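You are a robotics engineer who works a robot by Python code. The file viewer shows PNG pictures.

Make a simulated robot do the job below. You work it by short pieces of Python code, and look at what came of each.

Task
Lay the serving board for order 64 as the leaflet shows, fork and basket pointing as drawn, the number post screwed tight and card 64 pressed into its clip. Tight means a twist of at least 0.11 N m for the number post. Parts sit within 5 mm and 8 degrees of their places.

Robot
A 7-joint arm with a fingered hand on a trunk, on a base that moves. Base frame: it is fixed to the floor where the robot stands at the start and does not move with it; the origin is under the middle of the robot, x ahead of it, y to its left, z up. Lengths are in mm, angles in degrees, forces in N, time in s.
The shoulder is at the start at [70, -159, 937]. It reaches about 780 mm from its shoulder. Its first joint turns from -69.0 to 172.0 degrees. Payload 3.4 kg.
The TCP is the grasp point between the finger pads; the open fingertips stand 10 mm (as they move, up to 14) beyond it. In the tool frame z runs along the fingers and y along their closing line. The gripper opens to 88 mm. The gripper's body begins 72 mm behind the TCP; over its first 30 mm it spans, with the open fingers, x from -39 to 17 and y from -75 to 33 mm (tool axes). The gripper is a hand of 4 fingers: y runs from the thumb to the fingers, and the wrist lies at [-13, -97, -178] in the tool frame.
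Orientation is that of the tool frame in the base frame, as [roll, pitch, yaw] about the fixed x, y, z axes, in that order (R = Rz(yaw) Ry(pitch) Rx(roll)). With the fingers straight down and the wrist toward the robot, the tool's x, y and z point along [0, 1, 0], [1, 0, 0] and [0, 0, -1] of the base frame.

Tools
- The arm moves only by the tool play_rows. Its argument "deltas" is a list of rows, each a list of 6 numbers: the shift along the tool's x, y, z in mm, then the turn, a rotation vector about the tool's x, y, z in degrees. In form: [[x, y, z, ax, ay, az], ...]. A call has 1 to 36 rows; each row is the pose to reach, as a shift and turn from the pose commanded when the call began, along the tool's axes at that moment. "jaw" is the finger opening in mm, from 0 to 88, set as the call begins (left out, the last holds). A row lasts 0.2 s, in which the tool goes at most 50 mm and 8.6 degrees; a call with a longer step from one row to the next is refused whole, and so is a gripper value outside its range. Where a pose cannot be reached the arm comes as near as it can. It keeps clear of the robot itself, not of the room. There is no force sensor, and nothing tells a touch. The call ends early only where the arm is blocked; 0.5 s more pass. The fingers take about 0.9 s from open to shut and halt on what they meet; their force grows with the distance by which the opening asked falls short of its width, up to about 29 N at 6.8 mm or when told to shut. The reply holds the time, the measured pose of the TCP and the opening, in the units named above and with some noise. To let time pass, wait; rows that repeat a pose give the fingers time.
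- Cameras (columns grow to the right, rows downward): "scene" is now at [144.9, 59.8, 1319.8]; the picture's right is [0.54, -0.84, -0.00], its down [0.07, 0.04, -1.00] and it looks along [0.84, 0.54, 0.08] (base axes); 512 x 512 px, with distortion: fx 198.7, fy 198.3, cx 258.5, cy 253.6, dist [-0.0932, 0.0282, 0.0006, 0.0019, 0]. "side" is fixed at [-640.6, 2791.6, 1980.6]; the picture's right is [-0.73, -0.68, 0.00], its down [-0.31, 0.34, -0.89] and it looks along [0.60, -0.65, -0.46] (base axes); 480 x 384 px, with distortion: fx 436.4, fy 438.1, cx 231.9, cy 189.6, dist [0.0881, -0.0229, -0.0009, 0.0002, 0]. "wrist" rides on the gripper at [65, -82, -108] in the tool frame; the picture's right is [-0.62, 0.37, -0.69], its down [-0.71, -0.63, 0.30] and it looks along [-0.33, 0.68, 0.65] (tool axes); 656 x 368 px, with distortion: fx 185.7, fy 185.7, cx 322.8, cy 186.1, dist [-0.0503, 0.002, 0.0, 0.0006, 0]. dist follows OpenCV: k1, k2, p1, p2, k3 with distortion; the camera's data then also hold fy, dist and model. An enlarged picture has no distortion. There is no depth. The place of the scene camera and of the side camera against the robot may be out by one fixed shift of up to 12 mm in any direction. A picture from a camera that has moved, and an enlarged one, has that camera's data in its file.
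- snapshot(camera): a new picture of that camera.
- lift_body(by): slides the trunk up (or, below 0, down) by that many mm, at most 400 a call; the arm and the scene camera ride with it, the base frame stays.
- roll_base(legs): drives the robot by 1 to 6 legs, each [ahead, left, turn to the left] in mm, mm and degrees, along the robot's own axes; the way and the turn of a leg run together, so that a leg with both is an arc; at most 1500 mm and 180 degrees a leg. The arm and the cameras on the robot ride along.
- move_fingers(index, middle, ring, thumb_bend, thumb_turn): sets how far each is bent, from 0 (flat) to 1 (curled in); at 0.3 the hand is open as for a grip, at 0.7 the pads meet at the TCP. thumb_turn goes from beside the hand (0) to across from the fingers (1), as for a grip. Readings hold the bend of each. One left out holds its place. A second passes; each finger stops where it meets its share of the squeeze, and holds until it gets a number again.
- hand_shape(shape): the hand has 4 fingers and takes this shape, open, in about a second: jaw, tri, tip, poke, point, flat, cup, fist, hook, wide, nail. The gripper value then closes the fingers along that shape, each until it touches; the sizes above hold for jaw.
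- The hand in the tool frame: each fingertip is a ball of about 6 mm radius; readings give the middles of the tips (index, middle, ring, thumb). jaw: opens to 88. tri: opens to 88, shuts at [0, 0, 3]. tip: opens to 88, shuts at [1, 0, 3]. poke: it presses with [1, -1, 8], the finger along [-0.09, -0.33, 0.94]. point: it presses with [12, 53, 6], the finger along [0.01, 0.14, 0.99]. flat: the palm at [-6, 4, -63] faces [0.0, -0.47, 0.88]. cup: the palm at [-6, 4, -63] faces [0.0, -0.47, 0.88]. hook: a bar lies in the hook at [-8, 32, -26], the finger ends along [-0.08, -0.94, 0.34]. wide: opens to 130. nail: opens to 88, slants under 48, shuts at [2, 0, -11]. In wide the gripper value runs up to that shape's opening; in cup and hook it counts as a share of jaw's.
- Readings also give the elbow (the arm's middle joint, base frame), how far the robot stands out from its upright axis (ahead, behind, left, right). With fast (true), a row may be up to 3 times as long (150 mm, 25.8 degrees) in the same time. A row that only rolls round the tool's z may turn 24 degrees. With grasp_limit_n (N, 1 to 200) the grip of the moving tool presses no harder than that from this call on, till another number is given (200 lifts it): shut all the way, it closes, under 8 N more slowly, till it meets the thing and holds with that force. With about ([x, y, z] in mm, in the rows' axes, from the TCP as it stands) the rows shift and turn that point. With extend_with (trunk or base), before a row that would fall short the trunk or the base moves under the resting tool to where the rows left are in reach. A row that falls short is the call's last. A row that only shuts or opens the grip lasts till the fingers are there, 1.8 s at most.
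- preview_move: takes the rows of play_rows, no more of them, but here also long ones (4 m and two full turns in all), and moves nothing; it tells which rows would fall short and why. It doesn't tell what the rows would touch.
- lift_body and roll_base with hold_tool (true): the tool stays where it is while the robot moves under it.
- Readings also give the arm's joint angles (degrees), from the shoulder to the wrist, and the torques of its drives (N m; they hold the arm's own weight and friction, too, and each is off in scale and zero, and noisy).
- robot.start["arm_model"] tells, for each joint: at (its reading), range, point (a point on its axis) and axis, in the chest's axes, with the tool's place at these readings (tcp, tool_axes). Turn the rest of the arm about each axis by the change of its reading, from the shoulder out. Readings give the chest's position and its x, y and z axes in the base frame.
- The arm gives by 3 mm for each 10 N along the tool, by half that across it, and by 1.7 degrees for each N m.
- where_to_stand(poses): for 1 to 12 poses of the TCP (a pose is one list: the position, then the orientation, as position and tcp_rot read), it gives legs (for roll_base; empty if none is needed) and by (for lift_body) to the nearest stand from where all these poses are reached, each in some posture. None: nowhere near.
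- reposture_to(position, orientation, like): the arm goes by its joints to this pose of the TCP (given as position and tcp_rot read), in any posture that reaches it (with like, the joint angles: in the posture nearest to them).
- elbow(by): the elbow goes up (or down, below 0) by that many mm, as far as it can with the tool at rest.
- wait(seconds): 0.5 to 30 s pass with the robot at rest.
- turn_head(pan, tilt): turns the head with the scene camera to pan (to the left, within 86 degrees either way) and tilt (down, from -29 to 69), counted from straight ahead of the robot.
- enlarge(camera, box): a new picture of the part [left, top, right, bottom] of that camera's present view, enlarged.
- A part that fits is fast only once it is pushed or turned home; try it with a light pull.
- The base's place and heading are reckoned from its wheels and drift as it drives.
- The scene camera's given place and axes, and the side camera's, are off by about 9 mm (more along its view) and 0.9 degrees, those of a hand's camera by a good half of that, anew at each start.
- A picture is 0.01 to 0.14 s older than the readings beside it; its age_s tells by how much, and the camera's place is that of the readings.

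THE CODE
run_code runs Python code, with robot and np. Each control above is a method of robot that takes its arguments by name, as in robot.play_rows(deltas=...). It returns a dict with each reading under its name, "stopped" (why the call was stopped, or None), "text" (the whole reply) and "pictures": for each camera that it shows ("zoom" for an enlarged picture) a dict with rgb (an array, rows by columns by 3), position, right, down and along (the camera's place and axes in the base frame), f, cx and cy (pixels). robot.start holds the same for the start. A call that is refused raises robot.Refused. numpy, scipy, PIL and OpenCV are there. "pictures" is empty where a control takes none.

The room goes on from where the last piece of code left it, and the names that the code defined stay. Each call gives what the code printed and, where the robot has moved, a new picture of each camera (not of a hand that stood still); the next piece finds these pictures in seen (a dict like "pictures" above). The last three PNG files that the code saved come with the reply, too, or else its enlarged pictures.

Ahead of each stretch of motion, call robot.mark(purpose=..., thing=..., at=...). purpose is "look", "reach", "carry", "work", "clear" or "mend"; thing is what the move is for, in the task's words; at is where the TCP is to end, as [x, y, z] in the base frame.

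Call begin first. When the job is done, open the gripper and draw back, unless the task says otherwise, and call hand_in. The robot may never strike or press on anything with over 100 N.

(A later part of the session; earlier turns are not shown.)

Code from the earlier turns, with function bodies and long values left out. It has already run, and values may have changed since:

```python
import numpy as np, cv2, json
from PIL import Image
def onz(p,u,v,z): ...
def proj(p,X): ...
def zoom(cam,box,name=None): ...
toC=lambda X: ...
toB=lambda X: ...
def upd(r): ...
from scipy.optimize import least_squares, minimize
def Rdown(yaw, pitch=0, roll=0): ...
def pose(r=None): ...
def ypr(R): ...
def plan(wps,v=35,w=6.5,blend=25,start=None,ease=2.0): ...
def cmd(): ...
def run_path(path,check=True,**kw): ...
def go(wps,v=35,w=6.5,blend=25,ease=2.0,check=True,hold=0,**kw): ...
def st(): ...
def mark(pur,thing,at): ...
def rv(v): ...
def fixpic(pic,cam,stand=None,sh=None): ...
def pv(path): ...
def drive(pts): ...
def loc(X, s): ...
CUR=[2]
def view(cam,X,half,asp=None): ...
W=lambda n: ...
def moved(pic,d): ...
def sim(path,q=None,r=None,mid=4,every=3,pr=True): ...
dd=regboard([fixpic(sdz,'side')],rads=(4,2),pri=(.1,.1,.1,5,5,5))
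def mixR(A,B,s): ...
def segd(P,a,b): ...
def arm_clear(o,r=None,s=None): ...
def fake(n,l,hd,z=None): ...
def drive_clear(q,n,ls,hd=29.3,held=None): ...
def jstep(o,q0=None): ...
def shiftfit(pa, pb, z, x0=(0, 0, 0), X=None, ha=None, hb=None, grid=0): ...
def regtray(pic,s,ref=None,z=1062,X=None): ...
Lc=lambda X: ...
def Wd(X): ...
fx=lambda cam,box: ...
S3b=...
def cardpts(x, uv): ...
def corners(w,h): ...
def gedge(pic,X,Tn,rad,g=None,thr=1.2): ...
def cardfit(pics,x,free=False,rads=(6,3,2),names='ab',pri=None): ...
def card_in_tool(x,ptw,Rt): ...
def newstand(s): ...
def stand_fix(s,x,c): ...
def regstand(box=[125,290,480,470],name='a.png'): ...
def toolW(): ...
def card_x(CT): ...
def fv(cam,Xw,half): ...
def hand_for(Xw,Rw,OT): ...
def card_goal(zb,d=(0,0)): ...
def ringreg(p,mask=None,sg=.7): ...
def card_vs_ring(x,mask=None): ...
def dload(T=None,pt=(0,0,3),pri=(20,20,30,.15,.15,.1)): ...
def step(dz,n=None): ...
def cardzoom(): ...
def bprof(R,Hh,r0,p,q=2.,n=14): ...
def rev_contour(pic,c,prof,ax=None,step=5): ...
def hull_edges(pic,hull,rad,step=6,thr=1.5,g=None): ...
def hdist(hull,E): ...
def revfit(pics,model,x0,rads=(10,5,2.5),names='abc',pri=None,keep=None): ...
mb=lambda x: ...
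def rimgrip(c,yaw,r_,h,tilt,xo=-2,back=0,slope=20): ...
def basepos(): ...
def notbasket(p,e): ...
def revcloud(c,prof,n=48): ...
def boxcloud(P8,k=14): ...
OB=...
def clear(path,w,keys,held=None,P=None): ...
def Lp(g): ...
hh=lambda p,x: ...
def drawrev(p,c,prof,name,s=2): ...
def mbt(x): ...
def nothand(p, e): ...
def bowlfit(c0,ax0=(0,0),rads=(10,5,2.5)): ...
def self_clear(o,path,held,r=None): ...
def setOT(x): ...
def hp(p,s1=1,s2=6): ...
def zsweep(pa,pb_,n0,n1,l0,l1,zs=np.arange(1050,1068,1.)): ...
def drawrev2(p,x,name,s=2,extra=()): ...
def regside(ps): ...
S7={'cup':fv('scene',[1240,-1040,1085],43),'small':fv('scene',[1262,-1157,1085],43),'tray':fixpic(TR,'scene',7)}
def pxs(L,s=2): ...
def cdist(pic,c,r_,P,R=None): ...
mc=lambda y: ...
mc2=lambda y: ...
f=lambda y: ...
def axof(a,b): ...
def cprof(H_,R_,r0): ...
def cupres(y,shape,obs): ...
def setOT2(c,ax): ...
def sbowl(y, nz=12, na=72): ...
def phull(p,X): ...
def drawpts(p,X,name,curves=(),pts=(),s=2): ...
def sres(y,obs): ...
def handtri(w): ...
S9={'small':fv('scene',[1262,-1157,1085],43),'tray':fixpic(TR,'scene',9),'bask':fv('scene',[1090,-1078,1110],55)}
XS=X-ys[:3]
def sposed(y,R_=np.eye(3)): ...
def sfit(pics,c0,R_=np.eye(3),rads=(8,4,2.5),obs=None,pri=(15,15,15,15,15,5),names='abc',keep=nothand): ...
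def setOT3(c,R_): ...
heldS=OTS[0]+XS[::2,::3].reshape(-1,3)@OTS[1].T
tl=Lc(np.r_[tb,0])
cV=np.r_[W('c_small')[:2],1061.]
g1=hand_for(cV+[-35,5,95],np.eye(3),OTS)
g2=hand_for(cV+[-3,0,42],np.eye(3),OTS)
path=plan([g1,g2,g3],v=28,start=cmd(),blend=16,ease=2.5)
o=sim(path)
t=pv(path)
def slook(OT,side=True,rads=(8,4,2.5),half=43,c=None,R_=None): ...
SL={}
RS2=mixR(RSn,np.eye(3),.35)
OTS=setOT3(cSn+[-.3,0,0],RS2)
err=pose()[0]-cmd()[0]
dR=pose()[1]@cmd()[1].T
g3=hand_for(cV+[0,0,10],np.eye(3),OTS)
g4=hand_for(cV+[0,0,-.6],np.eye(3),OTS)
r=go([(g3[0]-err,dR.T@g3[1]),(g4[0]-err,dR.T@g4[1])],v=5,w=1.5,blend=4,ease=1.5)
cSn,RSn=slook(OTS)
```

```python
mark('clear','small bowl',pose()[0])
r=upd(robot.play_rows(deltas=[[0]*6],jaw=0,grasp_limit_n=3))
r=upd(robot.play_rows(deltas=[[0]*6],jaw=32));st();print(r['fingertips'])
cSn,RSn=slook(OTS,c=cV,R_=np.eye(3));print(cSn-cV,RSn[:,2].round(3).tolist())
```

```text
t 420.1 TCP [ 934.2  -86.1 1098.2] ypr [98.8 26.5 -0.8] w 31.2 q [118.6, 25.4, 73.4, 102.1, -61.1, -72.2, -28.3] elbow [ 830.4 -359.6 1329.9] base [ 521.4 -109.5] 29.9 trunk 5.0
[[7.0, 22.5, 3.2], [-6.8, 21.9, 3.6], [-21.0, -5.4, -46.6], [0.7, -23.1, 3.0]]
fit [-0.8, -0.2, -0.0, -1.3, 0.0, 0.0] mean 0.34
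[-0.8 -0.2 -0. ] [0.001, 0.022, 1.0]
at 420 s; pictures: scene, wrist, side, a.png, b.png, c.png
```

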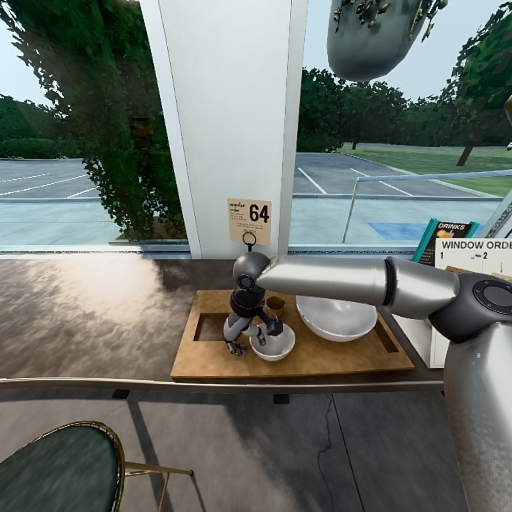

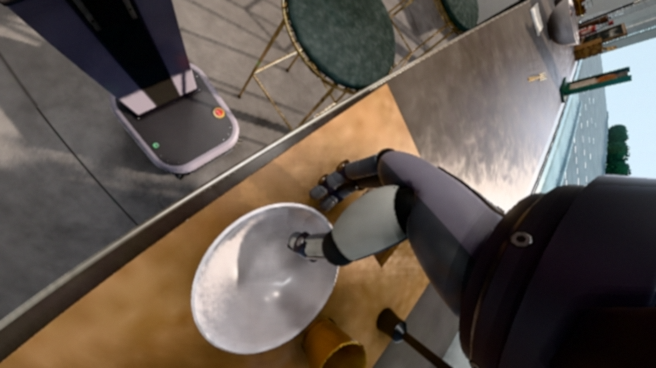

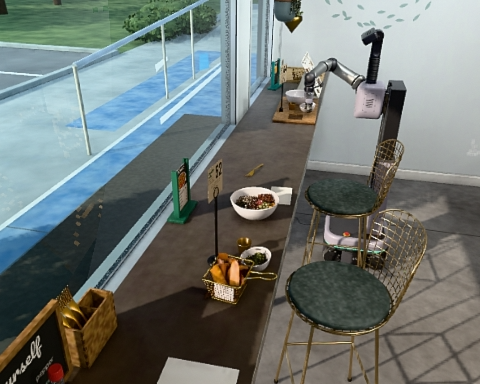

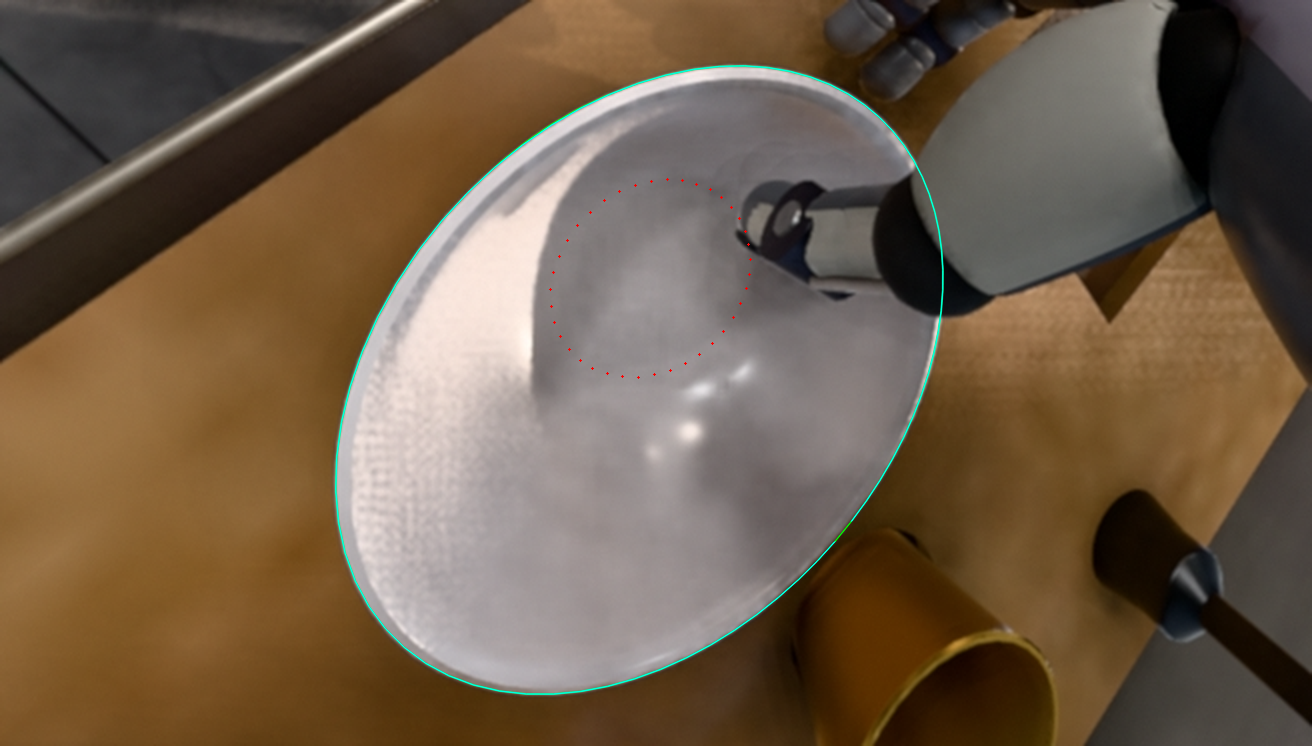

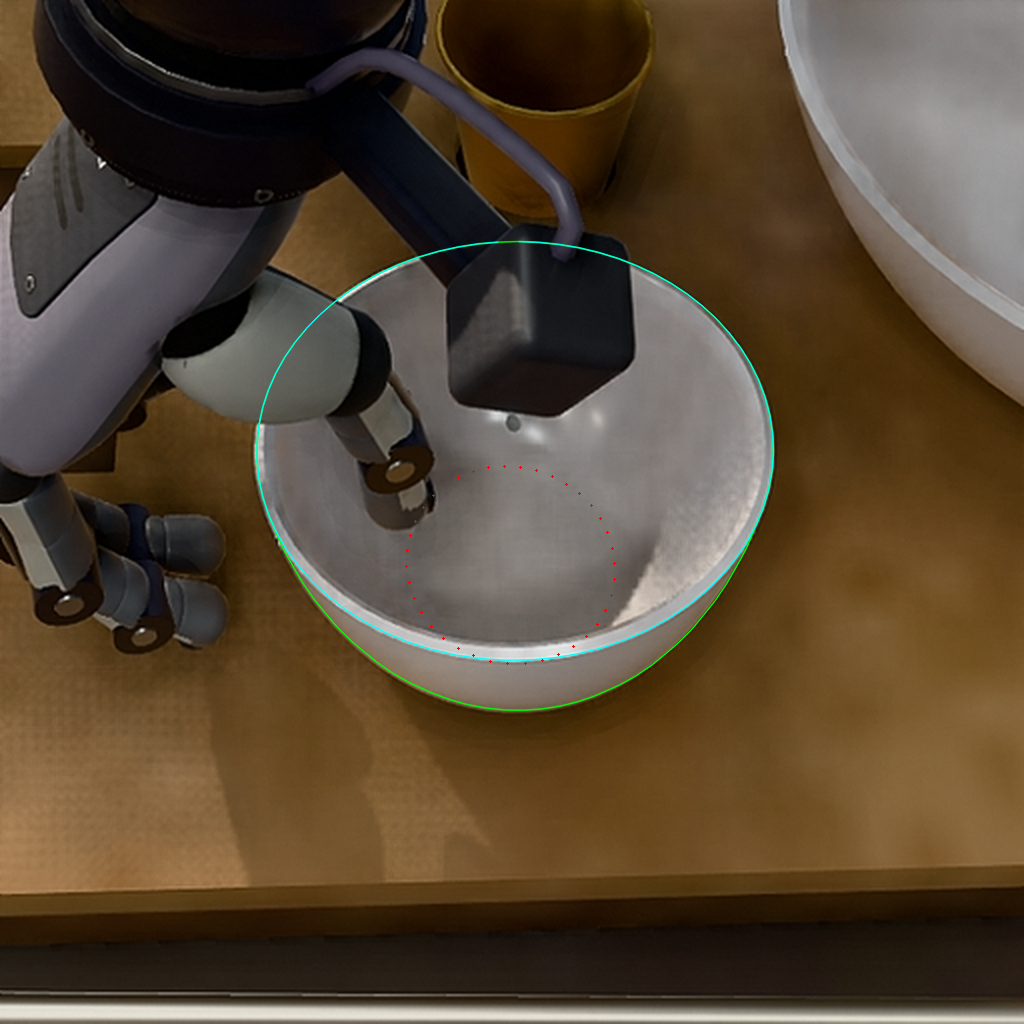

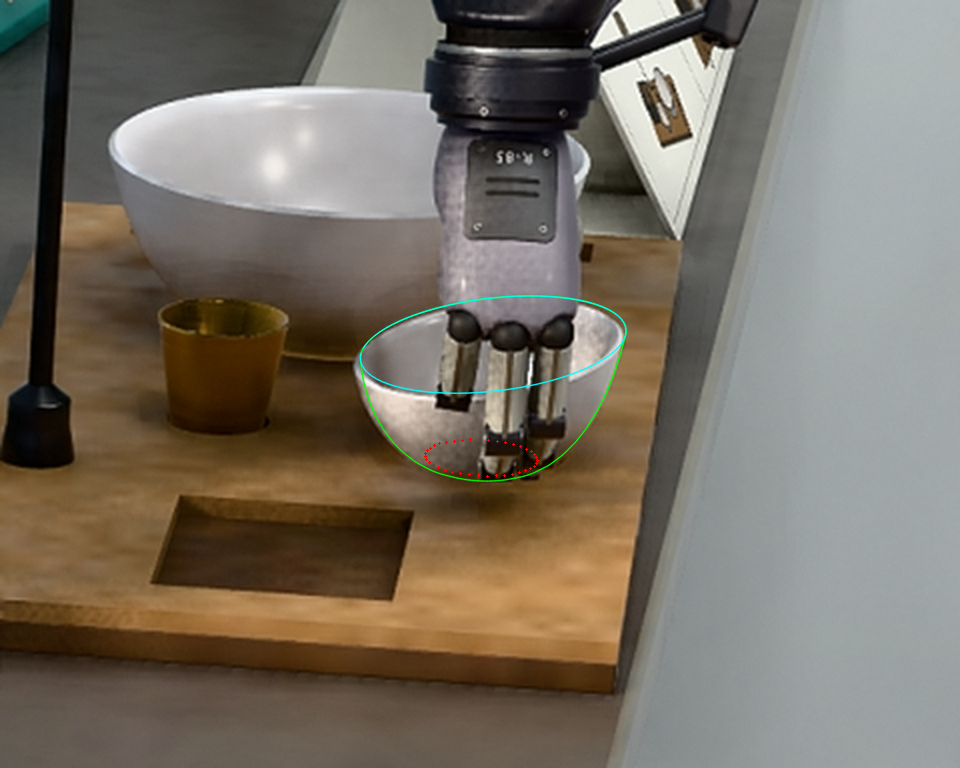

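```python
cSm=cSn.copy();OB['small']=(XS[::2]@RSn.T+cSn).reshape(-1,3)
for nm,p_ in (('a.png',S9['bask2']),('b.png',S7['wb']),('c.png',S9['w'])):
    im=Image.fromarray(p_['rgb']);im.resize((im.width*2,im.height*2),Image.LANCZOS).save(nm)
print([W(k) for k in ('kNL','kNR','kFR','kFL','sNL','sNR','sFR','sFL')])
```

```text
[array([ 984.9,   29.9, 1069. ]), array([ 988.2,  -80.7, 1069. ]), array([1078.4,  -78.2, 1069. ]), array([1075.2,   32.6, 1069. ]), array([ 949.8, -440.9, 1069. ]), array([ 950.4, -470.2, 1069. ]), array([1146.8, -465. , 1069. ]), array([1146.1, -436.2, 1069. ])]
at 420 s; pictures: a.png, b.png, c.png
```

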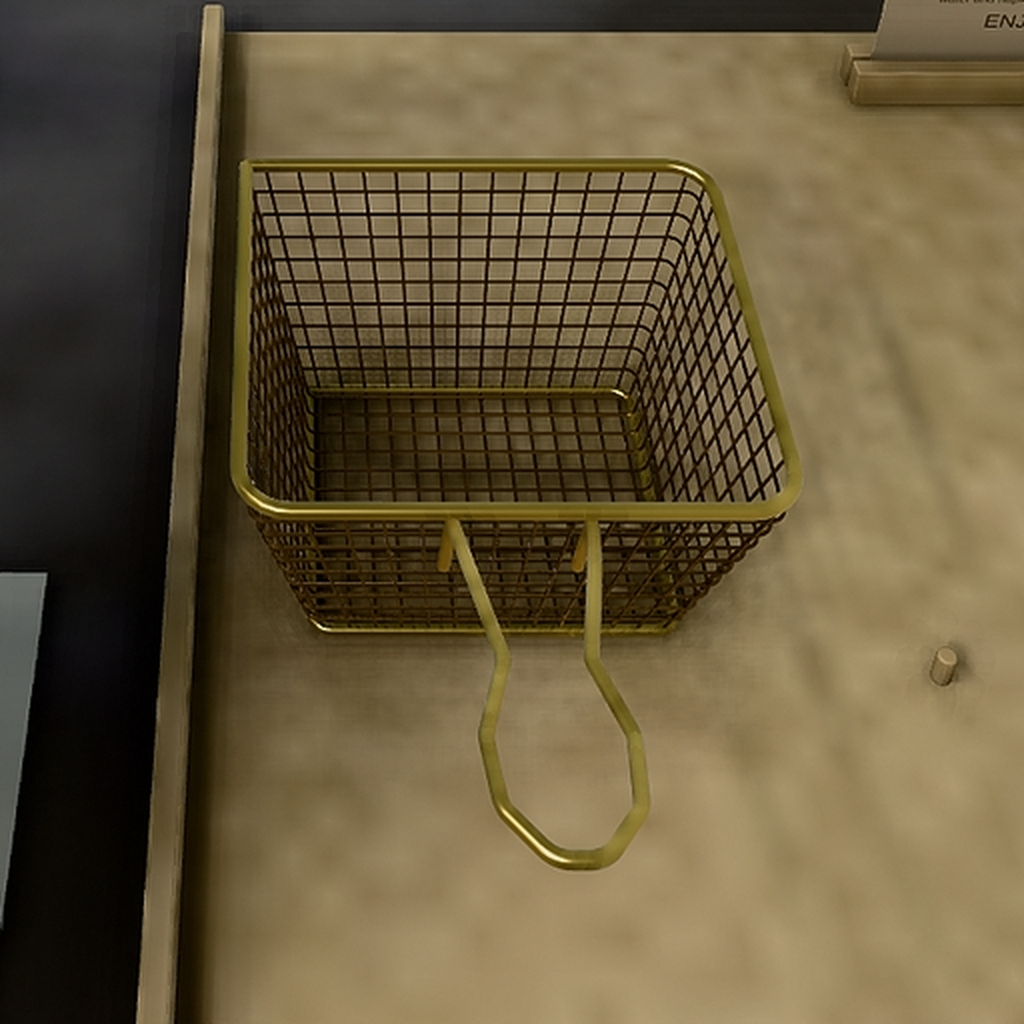

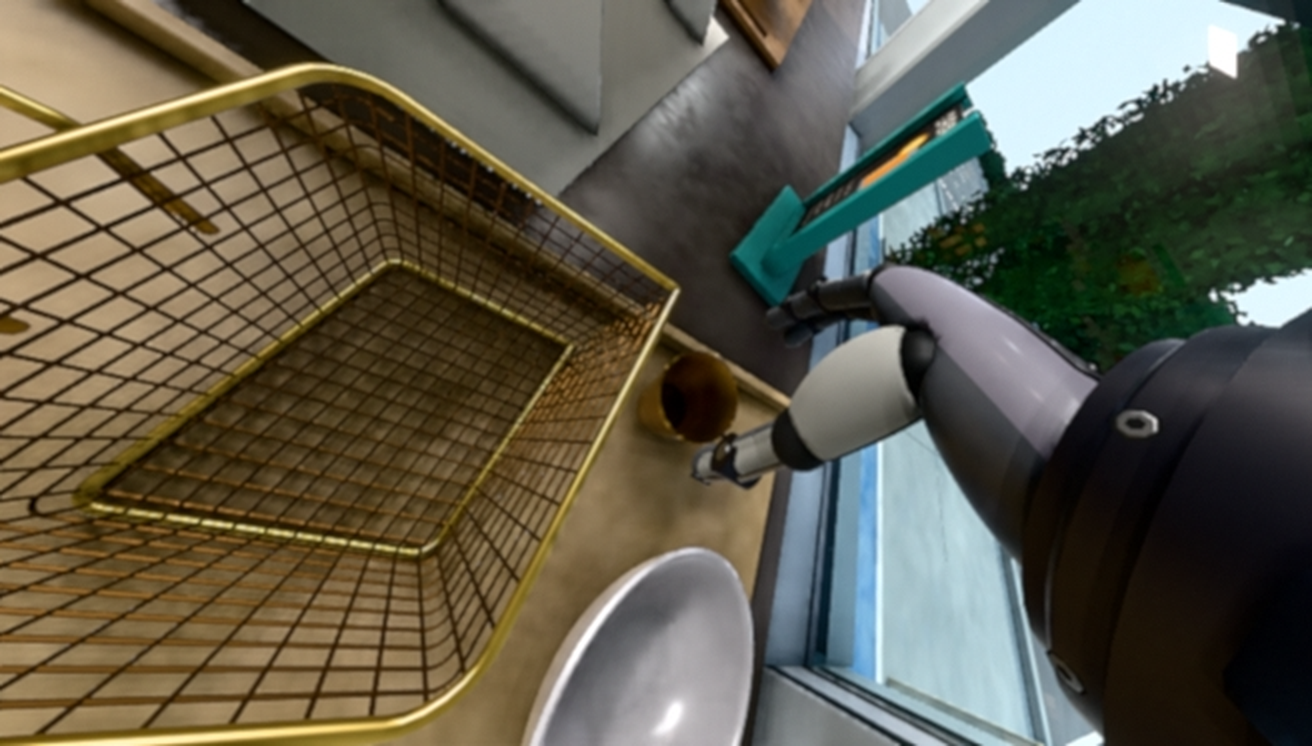

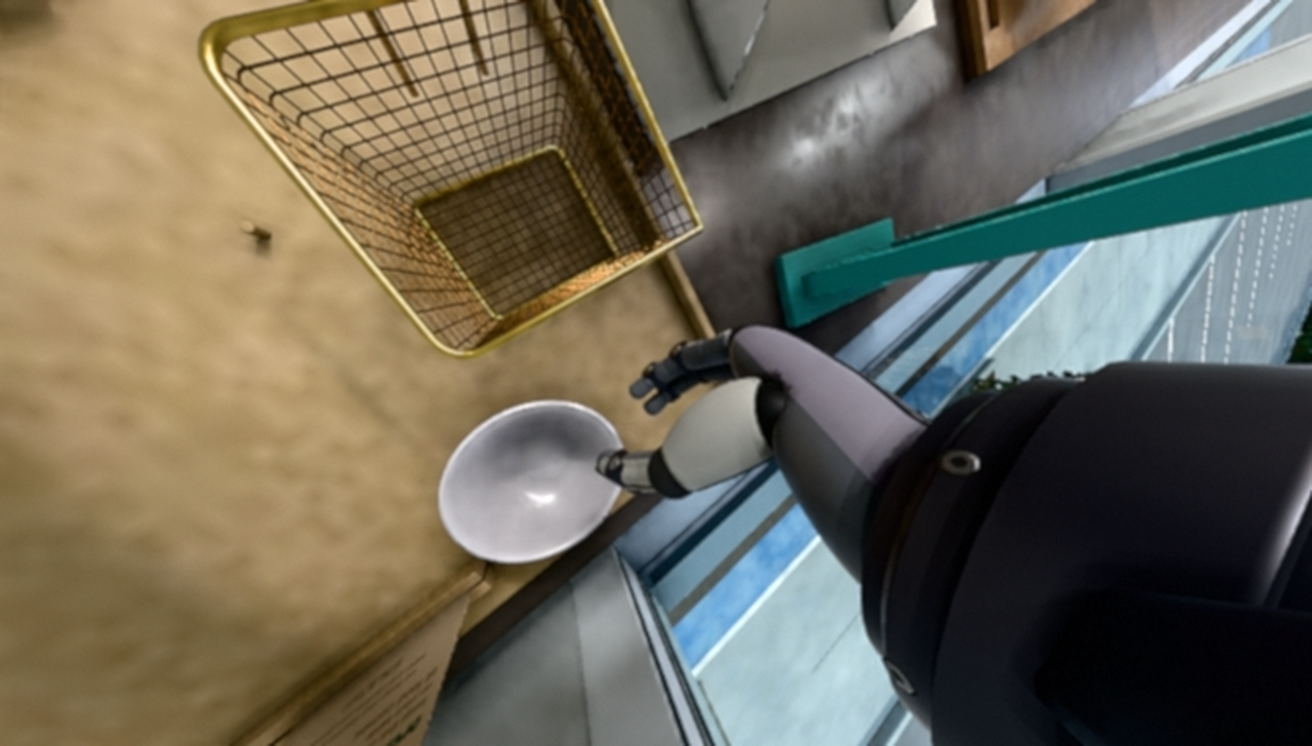

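```python
def kframe(a,b,z,rc):
    # rounded rectangle centre line; the far-left corner is sharp
    P=[[a,b,z]]
    for (sx,sy,t0) in ((-1,1,90),(-1,-1,180),(1,-1,270)):
        for t in np.radians(np.linspace(t0,t0+90,7)): P.append([sx*(a-rc)+rc*np.cos(t),sy*(b-rc)+rc*np.sin(t),z])
    return np.array(P+[P[0]])
def dens(P,d=1.):
    s=np.r_[0,np.cumsum(np.linalg.norm(np.diff(P,axis=0),axis=1))];ss=np.arange(0,s[-1],d);return np.stack([np.interp(ss,s,P[:,k]) for k in range(3)],1)
def pldist(q,P):
    A,B=q[:-1],q[1:];d=B-A;L=(d*d).sum(1)+1e-9;t=np.clip(((P[:,None]-A)*d).sum(2)/L,0,1);E=P[:,None]-A-t[...,None]*d;n=np.linalg.norm(E,axis=2);i=n.argmin(1);k=np.arange(len(P))
    return n[k,i]*np.sign(d[i,0]*E[k,i,1]-d[i,1]*E[k,i,0])
KOBS=[(S9['bask2'],pxs([(300,164),(450,164),(640,164),(243,250),(239,430),(320,512),(500,512),(720,513),(730,245),(780,415),(245,165)]),pxs([(350,391),(480,391),(590,392),(350,629),(480,629),(640,630),(311,440),(313,490),(640,450),(655,495)])),
(S7['wb'],pxs([(50,152),(160,117),(260,85),(430,123),(540,197),(640,265),(675,289),(640,365),(580,478),(510,615),(60,741),(300,735)]),pxs([(130,457),(230,381),(350,290),(430,279),(540,330),(550,378),(480,480),(140,512),(260,532),(390,550)])),
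(S9['w'],pxs([(240,112),(320,208),(410,313),(520,325),(600,280),(680,238),(700,228),(680,180),(640,90),(605,10),(260,22),(350,3)]),pxs([(440,195),(500,168),(570,172),(605,235),(590,270),(530,302),(440,240),(480,297)]))]
def kres(y):
    Rk=rv([0,0,y[2]]);c=np.r_[y[:2],y[3]];out=[]
    for p_,rm,ft in KOBS:
        s_=np.linalg.norm(toC(p_['position'])-c-[0,0,50])/p_['f']
        out.append(pldist(proj(p_,toB(kframe(y[4],y[5],y[6],12)@Rk.T+c)),rm)*s_);out.append(pldist(proj(p_,toB(kframe(y[7],y[8],1.5,7)@Rk.T+c)),ft)*s_)
    return np.r_[np.concatenate(out),(y[3]-1056.5)/1.]
y0=np.array([1120,-1078,0,1056.5,60,72,82,40,50.])
res=least_squares(lambda d:kres(y0+d-10),np.full(9,10.),diff_step=.01,loss='soft_l1');yk=y0+res.x-10;print(yk.round(1).tolist(),res.fun.round(1))
def kwires(c,Rk): return [w@Rk.T+c for w in KW]
KW=[kframe(yk[4],yk[5],yk[6],12),kframe(yk[7],yk[8],1.5,7)];cK=np.r_[yk[:2],yk[3]];RK=rv([0,0,yk[2]])
for (p_,_,_),nm in zip(KOBS,'abc'): drawpts(p_,None,nm+'.png',curves=kwires(cK,RK))
```

```text
[1126.6, -1076.5, -0.1, 1057.8, 58.7, 68.9, 80.8, 40.0, 50.3] [ 0.3  0.2  0.2 -0.2 -0.4  1.1  1.1  1.4  0.7  1.1 -0.   0.1  0.1 -0.2
  0.1  0.1  0.3 -1.3 -1.7  0.9  2.6 -1.4 -0.7 -0.1 -2.  -1.  -0.5 -0.3
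  1.4  0.8  1.3 -3.8  1.8 -0.6 -0.1  0.5 -1.2  0.3  0.7  0.9 -0.5  1.
  0.8  0.2 -0.  -1.6 -3.1 -3.1 -1.4  1.7  2.5  2.6  3.   0.3  0.6 -0.7
  1.3  0.6  0.8 -1.  -1.3 -2.7 -1.7  1.3]
at 420 s; pictures: a.png, b.png, c.png
```

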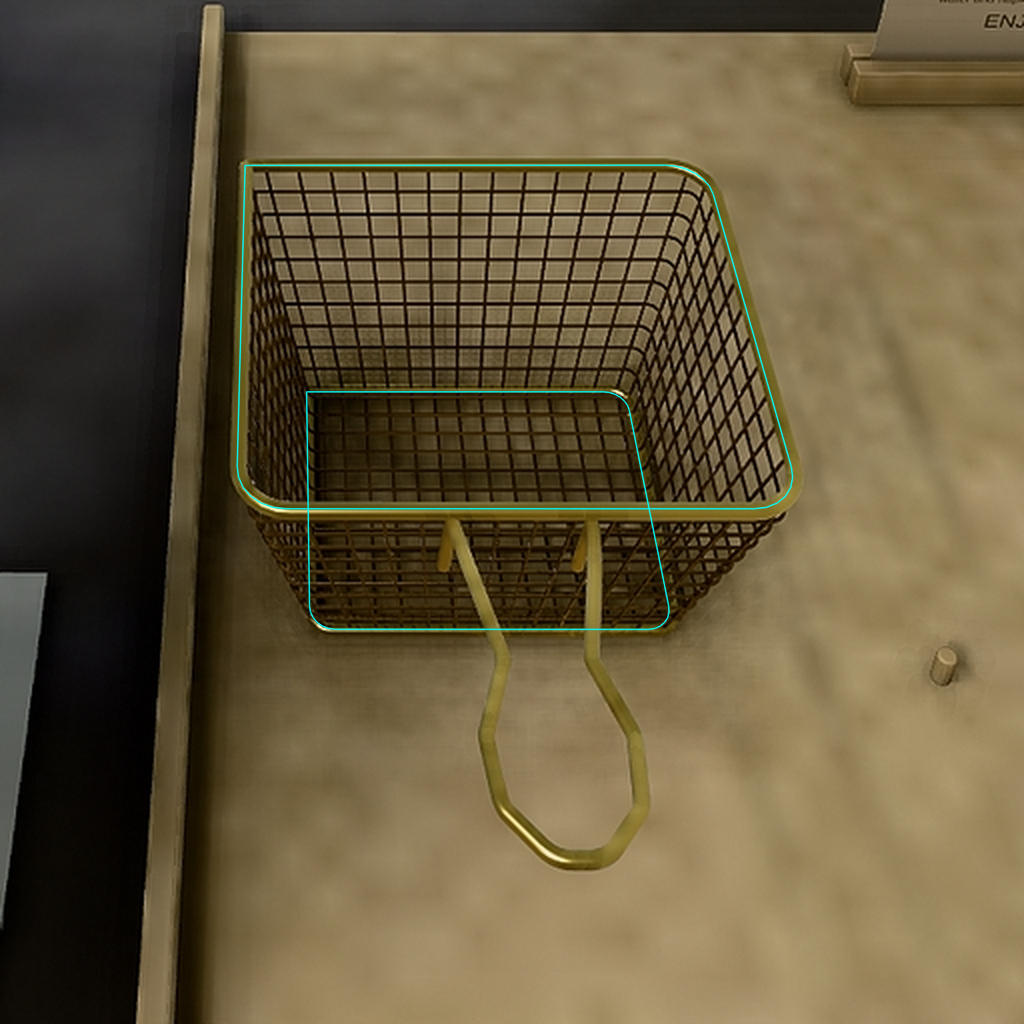

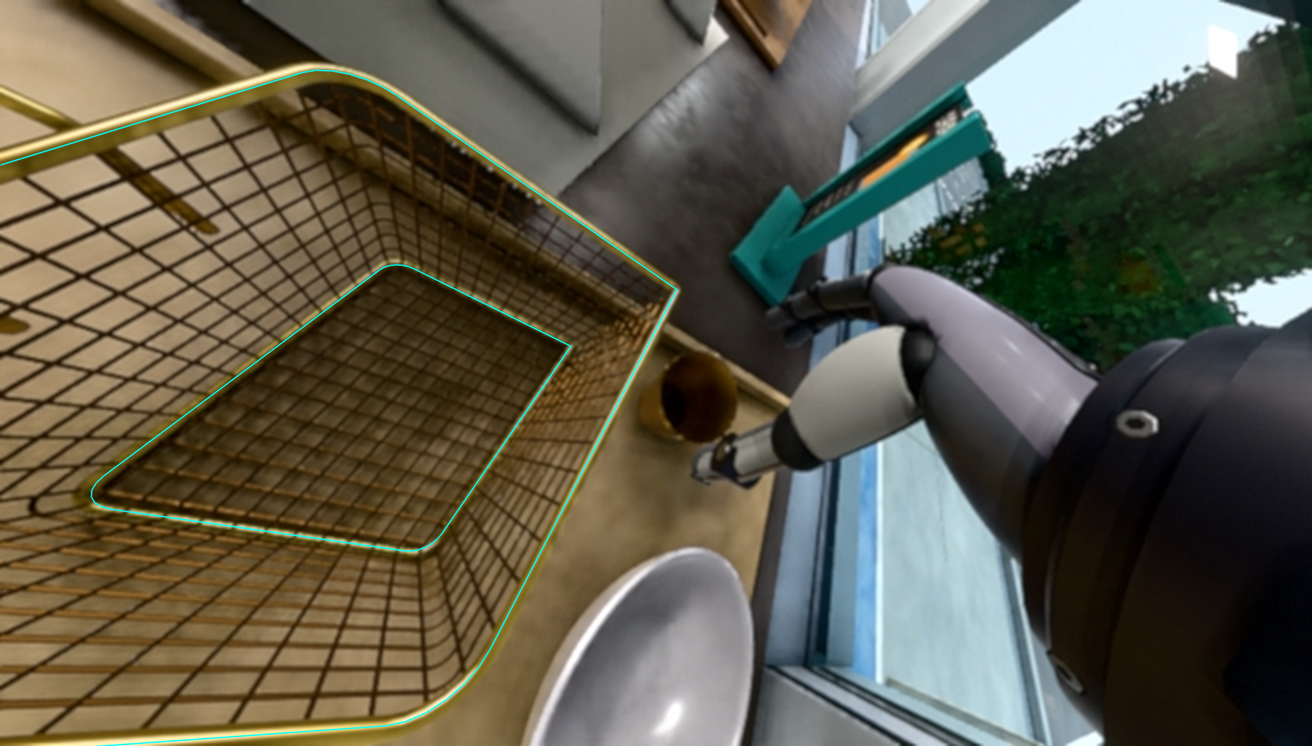

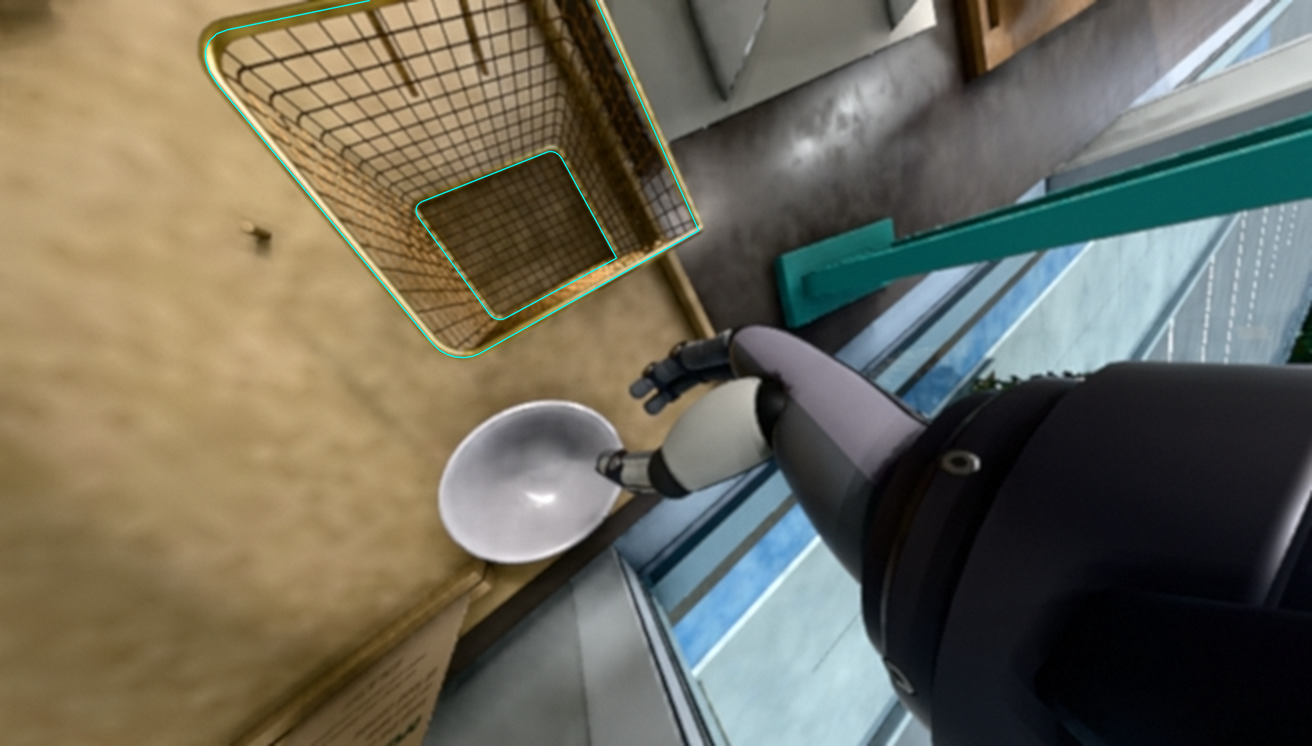

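```python
pk=S9['bask2']
hz=lambda u,v,z:toC(np.array(onz(pk,pxs([(u,v)]),z)).reshape(-1,3)[0]) if False else None
def ray_z(p_,uv,z):
    f=lambda y:(proj(p_,toB([y[0],y[1],z]))[0]-uv);return np.r_[least_squares(f,[1050,-1076.]).x,z]
hp_=[(455,524,1136),(503,658,1146),(486,735,1150),(502,806,1153),(558,860,1155),(604,860,1155),(643,808,1153),(636,738,1150),(592,658,1146),(594,524,1136)]
HW=np.array([ray_z(pk,pxs([(u_,v_)])[0],z) for u_,v_,z in hp_])-cK;print(HW.round())
KW=KW[:2]+[HW]
KC=np.vstack([dens(kframe(np.interp(z,[1.5,80.8],[40,58.7]),np.interp(z,[1.5,80.8],[50.3,68.9]),z,10),7) for z in np.linspace(1.5,80.8,9)]+[dens(HW,6)])
OB['bask']=KC@RK.T+cK
def kgrip(c,Rk,back=0,depth=21,tilt=24,dn=-6):
    z=yk[6]-depth;w=np.interp(z,[1.5,80.8],[50.3,68.9]);R=Rdown(90,-tilt)
    p=np.array([dn,w,z])-R@np.array([0,0,2.5])+back*np.array([0,np.sin(np.radians(13)),np.cos(np.radians(13))]);return c+Rk@p,Rk@R
pa,Ra=cmd();b=basepos();bw=Wd(np.r_[b[:2],0]);yw=ypr(Ra)[0];u=np.array([np.cos(np.radians(yw)),np.sin(np.radians(yw)),0])
trav=(np.array([b[0]+345,b[1]-110,1305]),Rdown(90,-20))
path=plan([(pa+u*11+[0,0,48],Ra),(pa+u*10+[-15,0,95],mixR(Ra,trav[1],.2)),trav],v=30,start=cmd(),blend=12,ease=3);o=sim(path)
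print(len(path),pv(path),jstep(o));clear([cmd()]+path,32,['small','cup','big','card'],P=handtri(32))
tb=np.array([560,-1045]);res=[]
for t_ in np.linspace(0,1,12):
    c=Lc(np.r_[bw[:2]+(tb-bw[:2])*t_,0]);res.append(drive_clear(o[-1][0],c[0],[c[1]],29.7)[0].tolist())
print(np.min(res,0))
tl=Lc(np.r_[tb,0]);rr=fake(tl[0],tl[1],29.5);s0=(trav[0]+np.r_[tl[:2]-b[:2],0],trav[1])
gp=Lp(kgrip(cK,RK));gq=Lp(kgrip(cK,RK,45))
pp=plan([(gq[0]+[-25,-35,55],gq[1]),gq,gp],start=s0);oo=sim(pp,q=o[-1][0],r=rr);print(arm_clear(oo,rr))
OB['leaf']=np.array([[n_,l_,1055+(n_-915)*259/151] for n_ in np.linspace(915,1066,30) for l_ in list(np.linspace(-950,-527,40))])
clear(pp,34,['bask','leaf'],P=handtri(34))
# placing
cKR=np.r_[np.mean([W(k) for k in('kNL','kNR','kFR','kFL')],0)[:2],1061.];e_=W('kFL')+W('kFR')-W('kNL')-W('kNR');YK=np.degrees(np.arctan2(e_[1],e_[0]));print(cKR,YK)
t2=Lc([570,-115,0]);r2=fake(t2[0],t2[1],29.5);gz=Lp(kgrip(cKR,rv([0,0,YK])))
pz=plan([(gz[0]+[-40,0,90],gz[1]),gz],start=(np.array([t2[0]+350,t2[1]-130,1300]),gz[1]));oz=sim(pz,q=o[-1][0],r=r2)
cc=loc(toB(OB['card']),CUR[0]);print([round(min(segd(cc,el,wr)-55,segd(cc,wr,wr+1e-3)-50)) for q,e,el,wr in oz])
```

```text
[[ -61.   16.   78.]
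 [-102.    9.   88.]
 [-121.   15.   92.]
 [-137.   14.   95.]
 [-148.    4.   97.]
 [-149.   -5.   97.]
 [-138.  -15.   95.]
 [-122.  -16.   92.]
 [-102.  -10.   88.]
 [ -61.  -18.   78.]]
0 [119.  26.  74. 102. -61. -72. -29.] 0.0 el [ 830. -360. 1331.] wr [ 946.  -92. 1304.]
3 [124.  24.  78.  97. -54. -79. -28.] 0.0 el [ 818. -353. 1357.] wr [ 938.  -85. 1369.]
6 [131.  34.  81. 101. -48. -86. -27.] 0.0 el [ 785. -396. 1371.] wr [ 914. -139. 1429.]
9 [138.  45.  83. 102. -43. -95. -28.] 0.0 el [ 745. -443. 1369.] wr [ 891. -213. 1480.]
12 [ 141.   49.   83.  100.  -41. -100.  -29.] 0.0 el [ 727. -459. 1367.] wr [ 879. -250. 1505.]
13 every row is in reach 4.3
small [12, 12, 11, 26, 50, 73, 85, 99, 115, 131, 150, 167, 178, 181]
cup [89, 89, 91, 99, 116, 137, 145, 155, 169, 186, 205, 222, 233, 236]
big [102, 102, 102, 106, 114, 124, 121, 123, 129, 138, 146, 155, 161, 164]
card [116, 116, 118, 120, 126, 133, 140, 149, 158, 171, 187, 202, 207, 209]
[192  96]
0 [141.  48.  83. 100. -41. -99. -29.] 0.0 el [  755. -1361.  1369.] wr [  908. -1149.  1502.]
3 [134.  36.  79.  88. -46. -93. -34.] 0.0 el [  800. -1311.  1376.] wr [  979. -1099.  1471.]
6 [126.  19.  75.  67. -49. -91. -42.] 0.0 el [  845. -1236.  1366.] wr [ 1055. -1044.  1437.]
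9 [117.   4.  72.  46. -50. -89. -49.] 0.0 el [  875. -1160.  1329.] wr [1110. -993. 1381.]
12 [112.   6.  69.  51. -52. -82. -49.] 0.0 el [  884. -1170.  1307.] wr [1117. -993. 1322.]
[281, 259, 230, 202, 175, 151, 129, 111, 92, 70, 56, 55, 56]
bask [149, 131, 111, 96, 87, 80, 77, 66, 46, 25, 14, 15, 14]
leaf [190, 167, 137, 109, 84, 65, 49, 44, 52, 48, 51, 58, 58]
[1031.7  -24.1 1061. ] 1.6962384916529731
0 [ 141.   49.   82.  101.  -43. -102.  -31.] 0.0 el [ 758. -432. 1368.] wr [ 914. -221. 1499.]
3 [138.  35.  81.  98. -43. -92. -27.] 0.0 el [ 794. -378. 1389.] wr [ 933. -134. 1473.]
6 [133.  18.  80.  88. -44. -84. -23.] 0.0 el [ 828. -300. 1395.] wr [ 954.  -39. 1444.]
9 [128.  -1.  79.  70. -45. -81. -24.] 0.0 el [ 847. -209. 1379.] wr [ 975.   53. 1413.]
12 [119.  -3.  73.  68. -50. -74. -27.] 0.0 el [ 870. -198. 1340.] wr [1012.   59. 1332.]
13 [118.  -3.  73.  68. -51. -73. -28.] 0.0 el [ 872. -197. 1335.] wr [1015.   59. 1325.]
[188, 173, 155, 141, 132, 129, 127, 125, 124, 124, 112, 100, 91, 88]
at 420 s; pictures: scene, wrist, side
```

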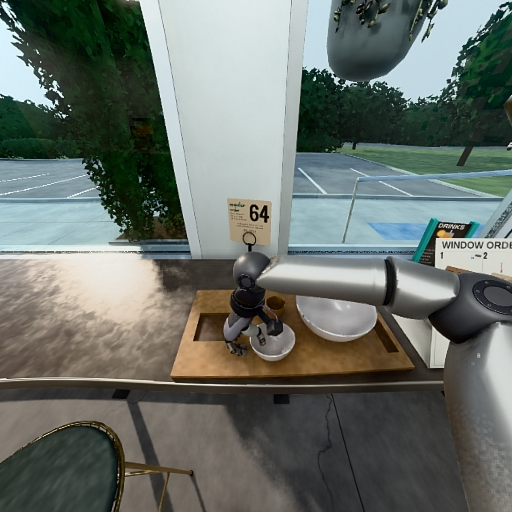

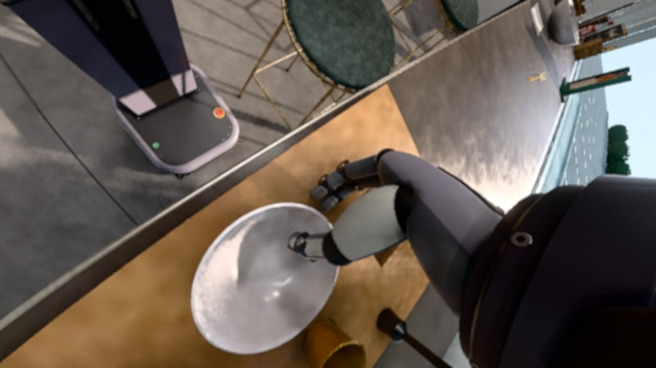

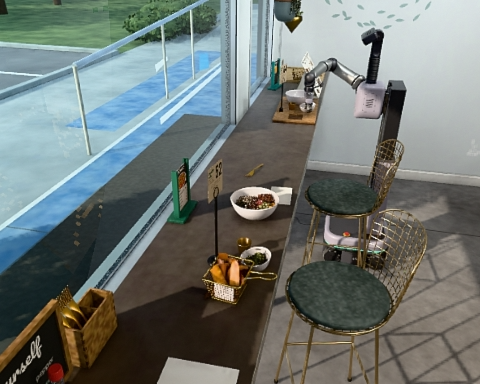

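```python
mark('clear','small bowl',trav[0])
r=run_path(path,grasp_limit_n=200);st()
pics=[fv('scene',cV+[0,0,25],43),moved(fixpic(view('side',Lc(cV+[0,0,30]),28),'side'),dd)]
c_,R_=sfit(pics,cV,np.eye(3),rads=(5,3),pri=(10,10,10,10,10,.1),names='bc',keep=None)
assert np.abs(c_-cV).max()<3.5
mark('reach','basket',pose()[0]+np.r_[tl[:2]-basepos()[:2],0])
r=drive([(tl[0],tl[1],29.5)]);print(r['stopped'])
newstand(11);TR=zoom('scene',[205,245,445,425]);regtray(TR,11,ref=S3b['tray'])
print(Wd(np.r_[basepos()[:2],0]))
S11={'tray':fixpic(TR,'scene',11),'bask':fv('scene',[1090,-1078,1110],50)}
drawpts(S11['bask'],None,'a.png',curves=kwires(cK,RK))
```

```text
t 423.6 TCP [ 864.3 -219.3 1306.8] ypr [89.8 20.3 -0.3] w 31.1 q [138.8, 49.1, 86.6, 100.5, -42.1, -100.6, -26.9] elbow [ 730.9 -459.7 1368. ] base [ 521.4 -109.5] 29.9 trunk 5.0
fit [-0.1, 0.5, -1.3, -0.7, -0.2, 0.0] mean 0.35
t 428.7 TCP [  880.1 -1135.4  1305.6] ypr [89.1 20.2 -0.3] w 31.1 q [138.7, 49.0, 86.5, 100.4, -42.2, -100.5, -27.0] elbow [  740.4 -1375.1  1364.5] base [  535.1 -1020.1] 29.1 trunk 5.0
[403.0, 251.0, 265.0, 419.0]
None
stand 11 SC [30.14, -13.86, -0.16] ncc 0.8 last [0.0, 0.0, 0.0]
[  554.8 -1046.9     0. ]
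at 429 s; pictures: scene, wrist, side, b.png, c.png, a.png
```

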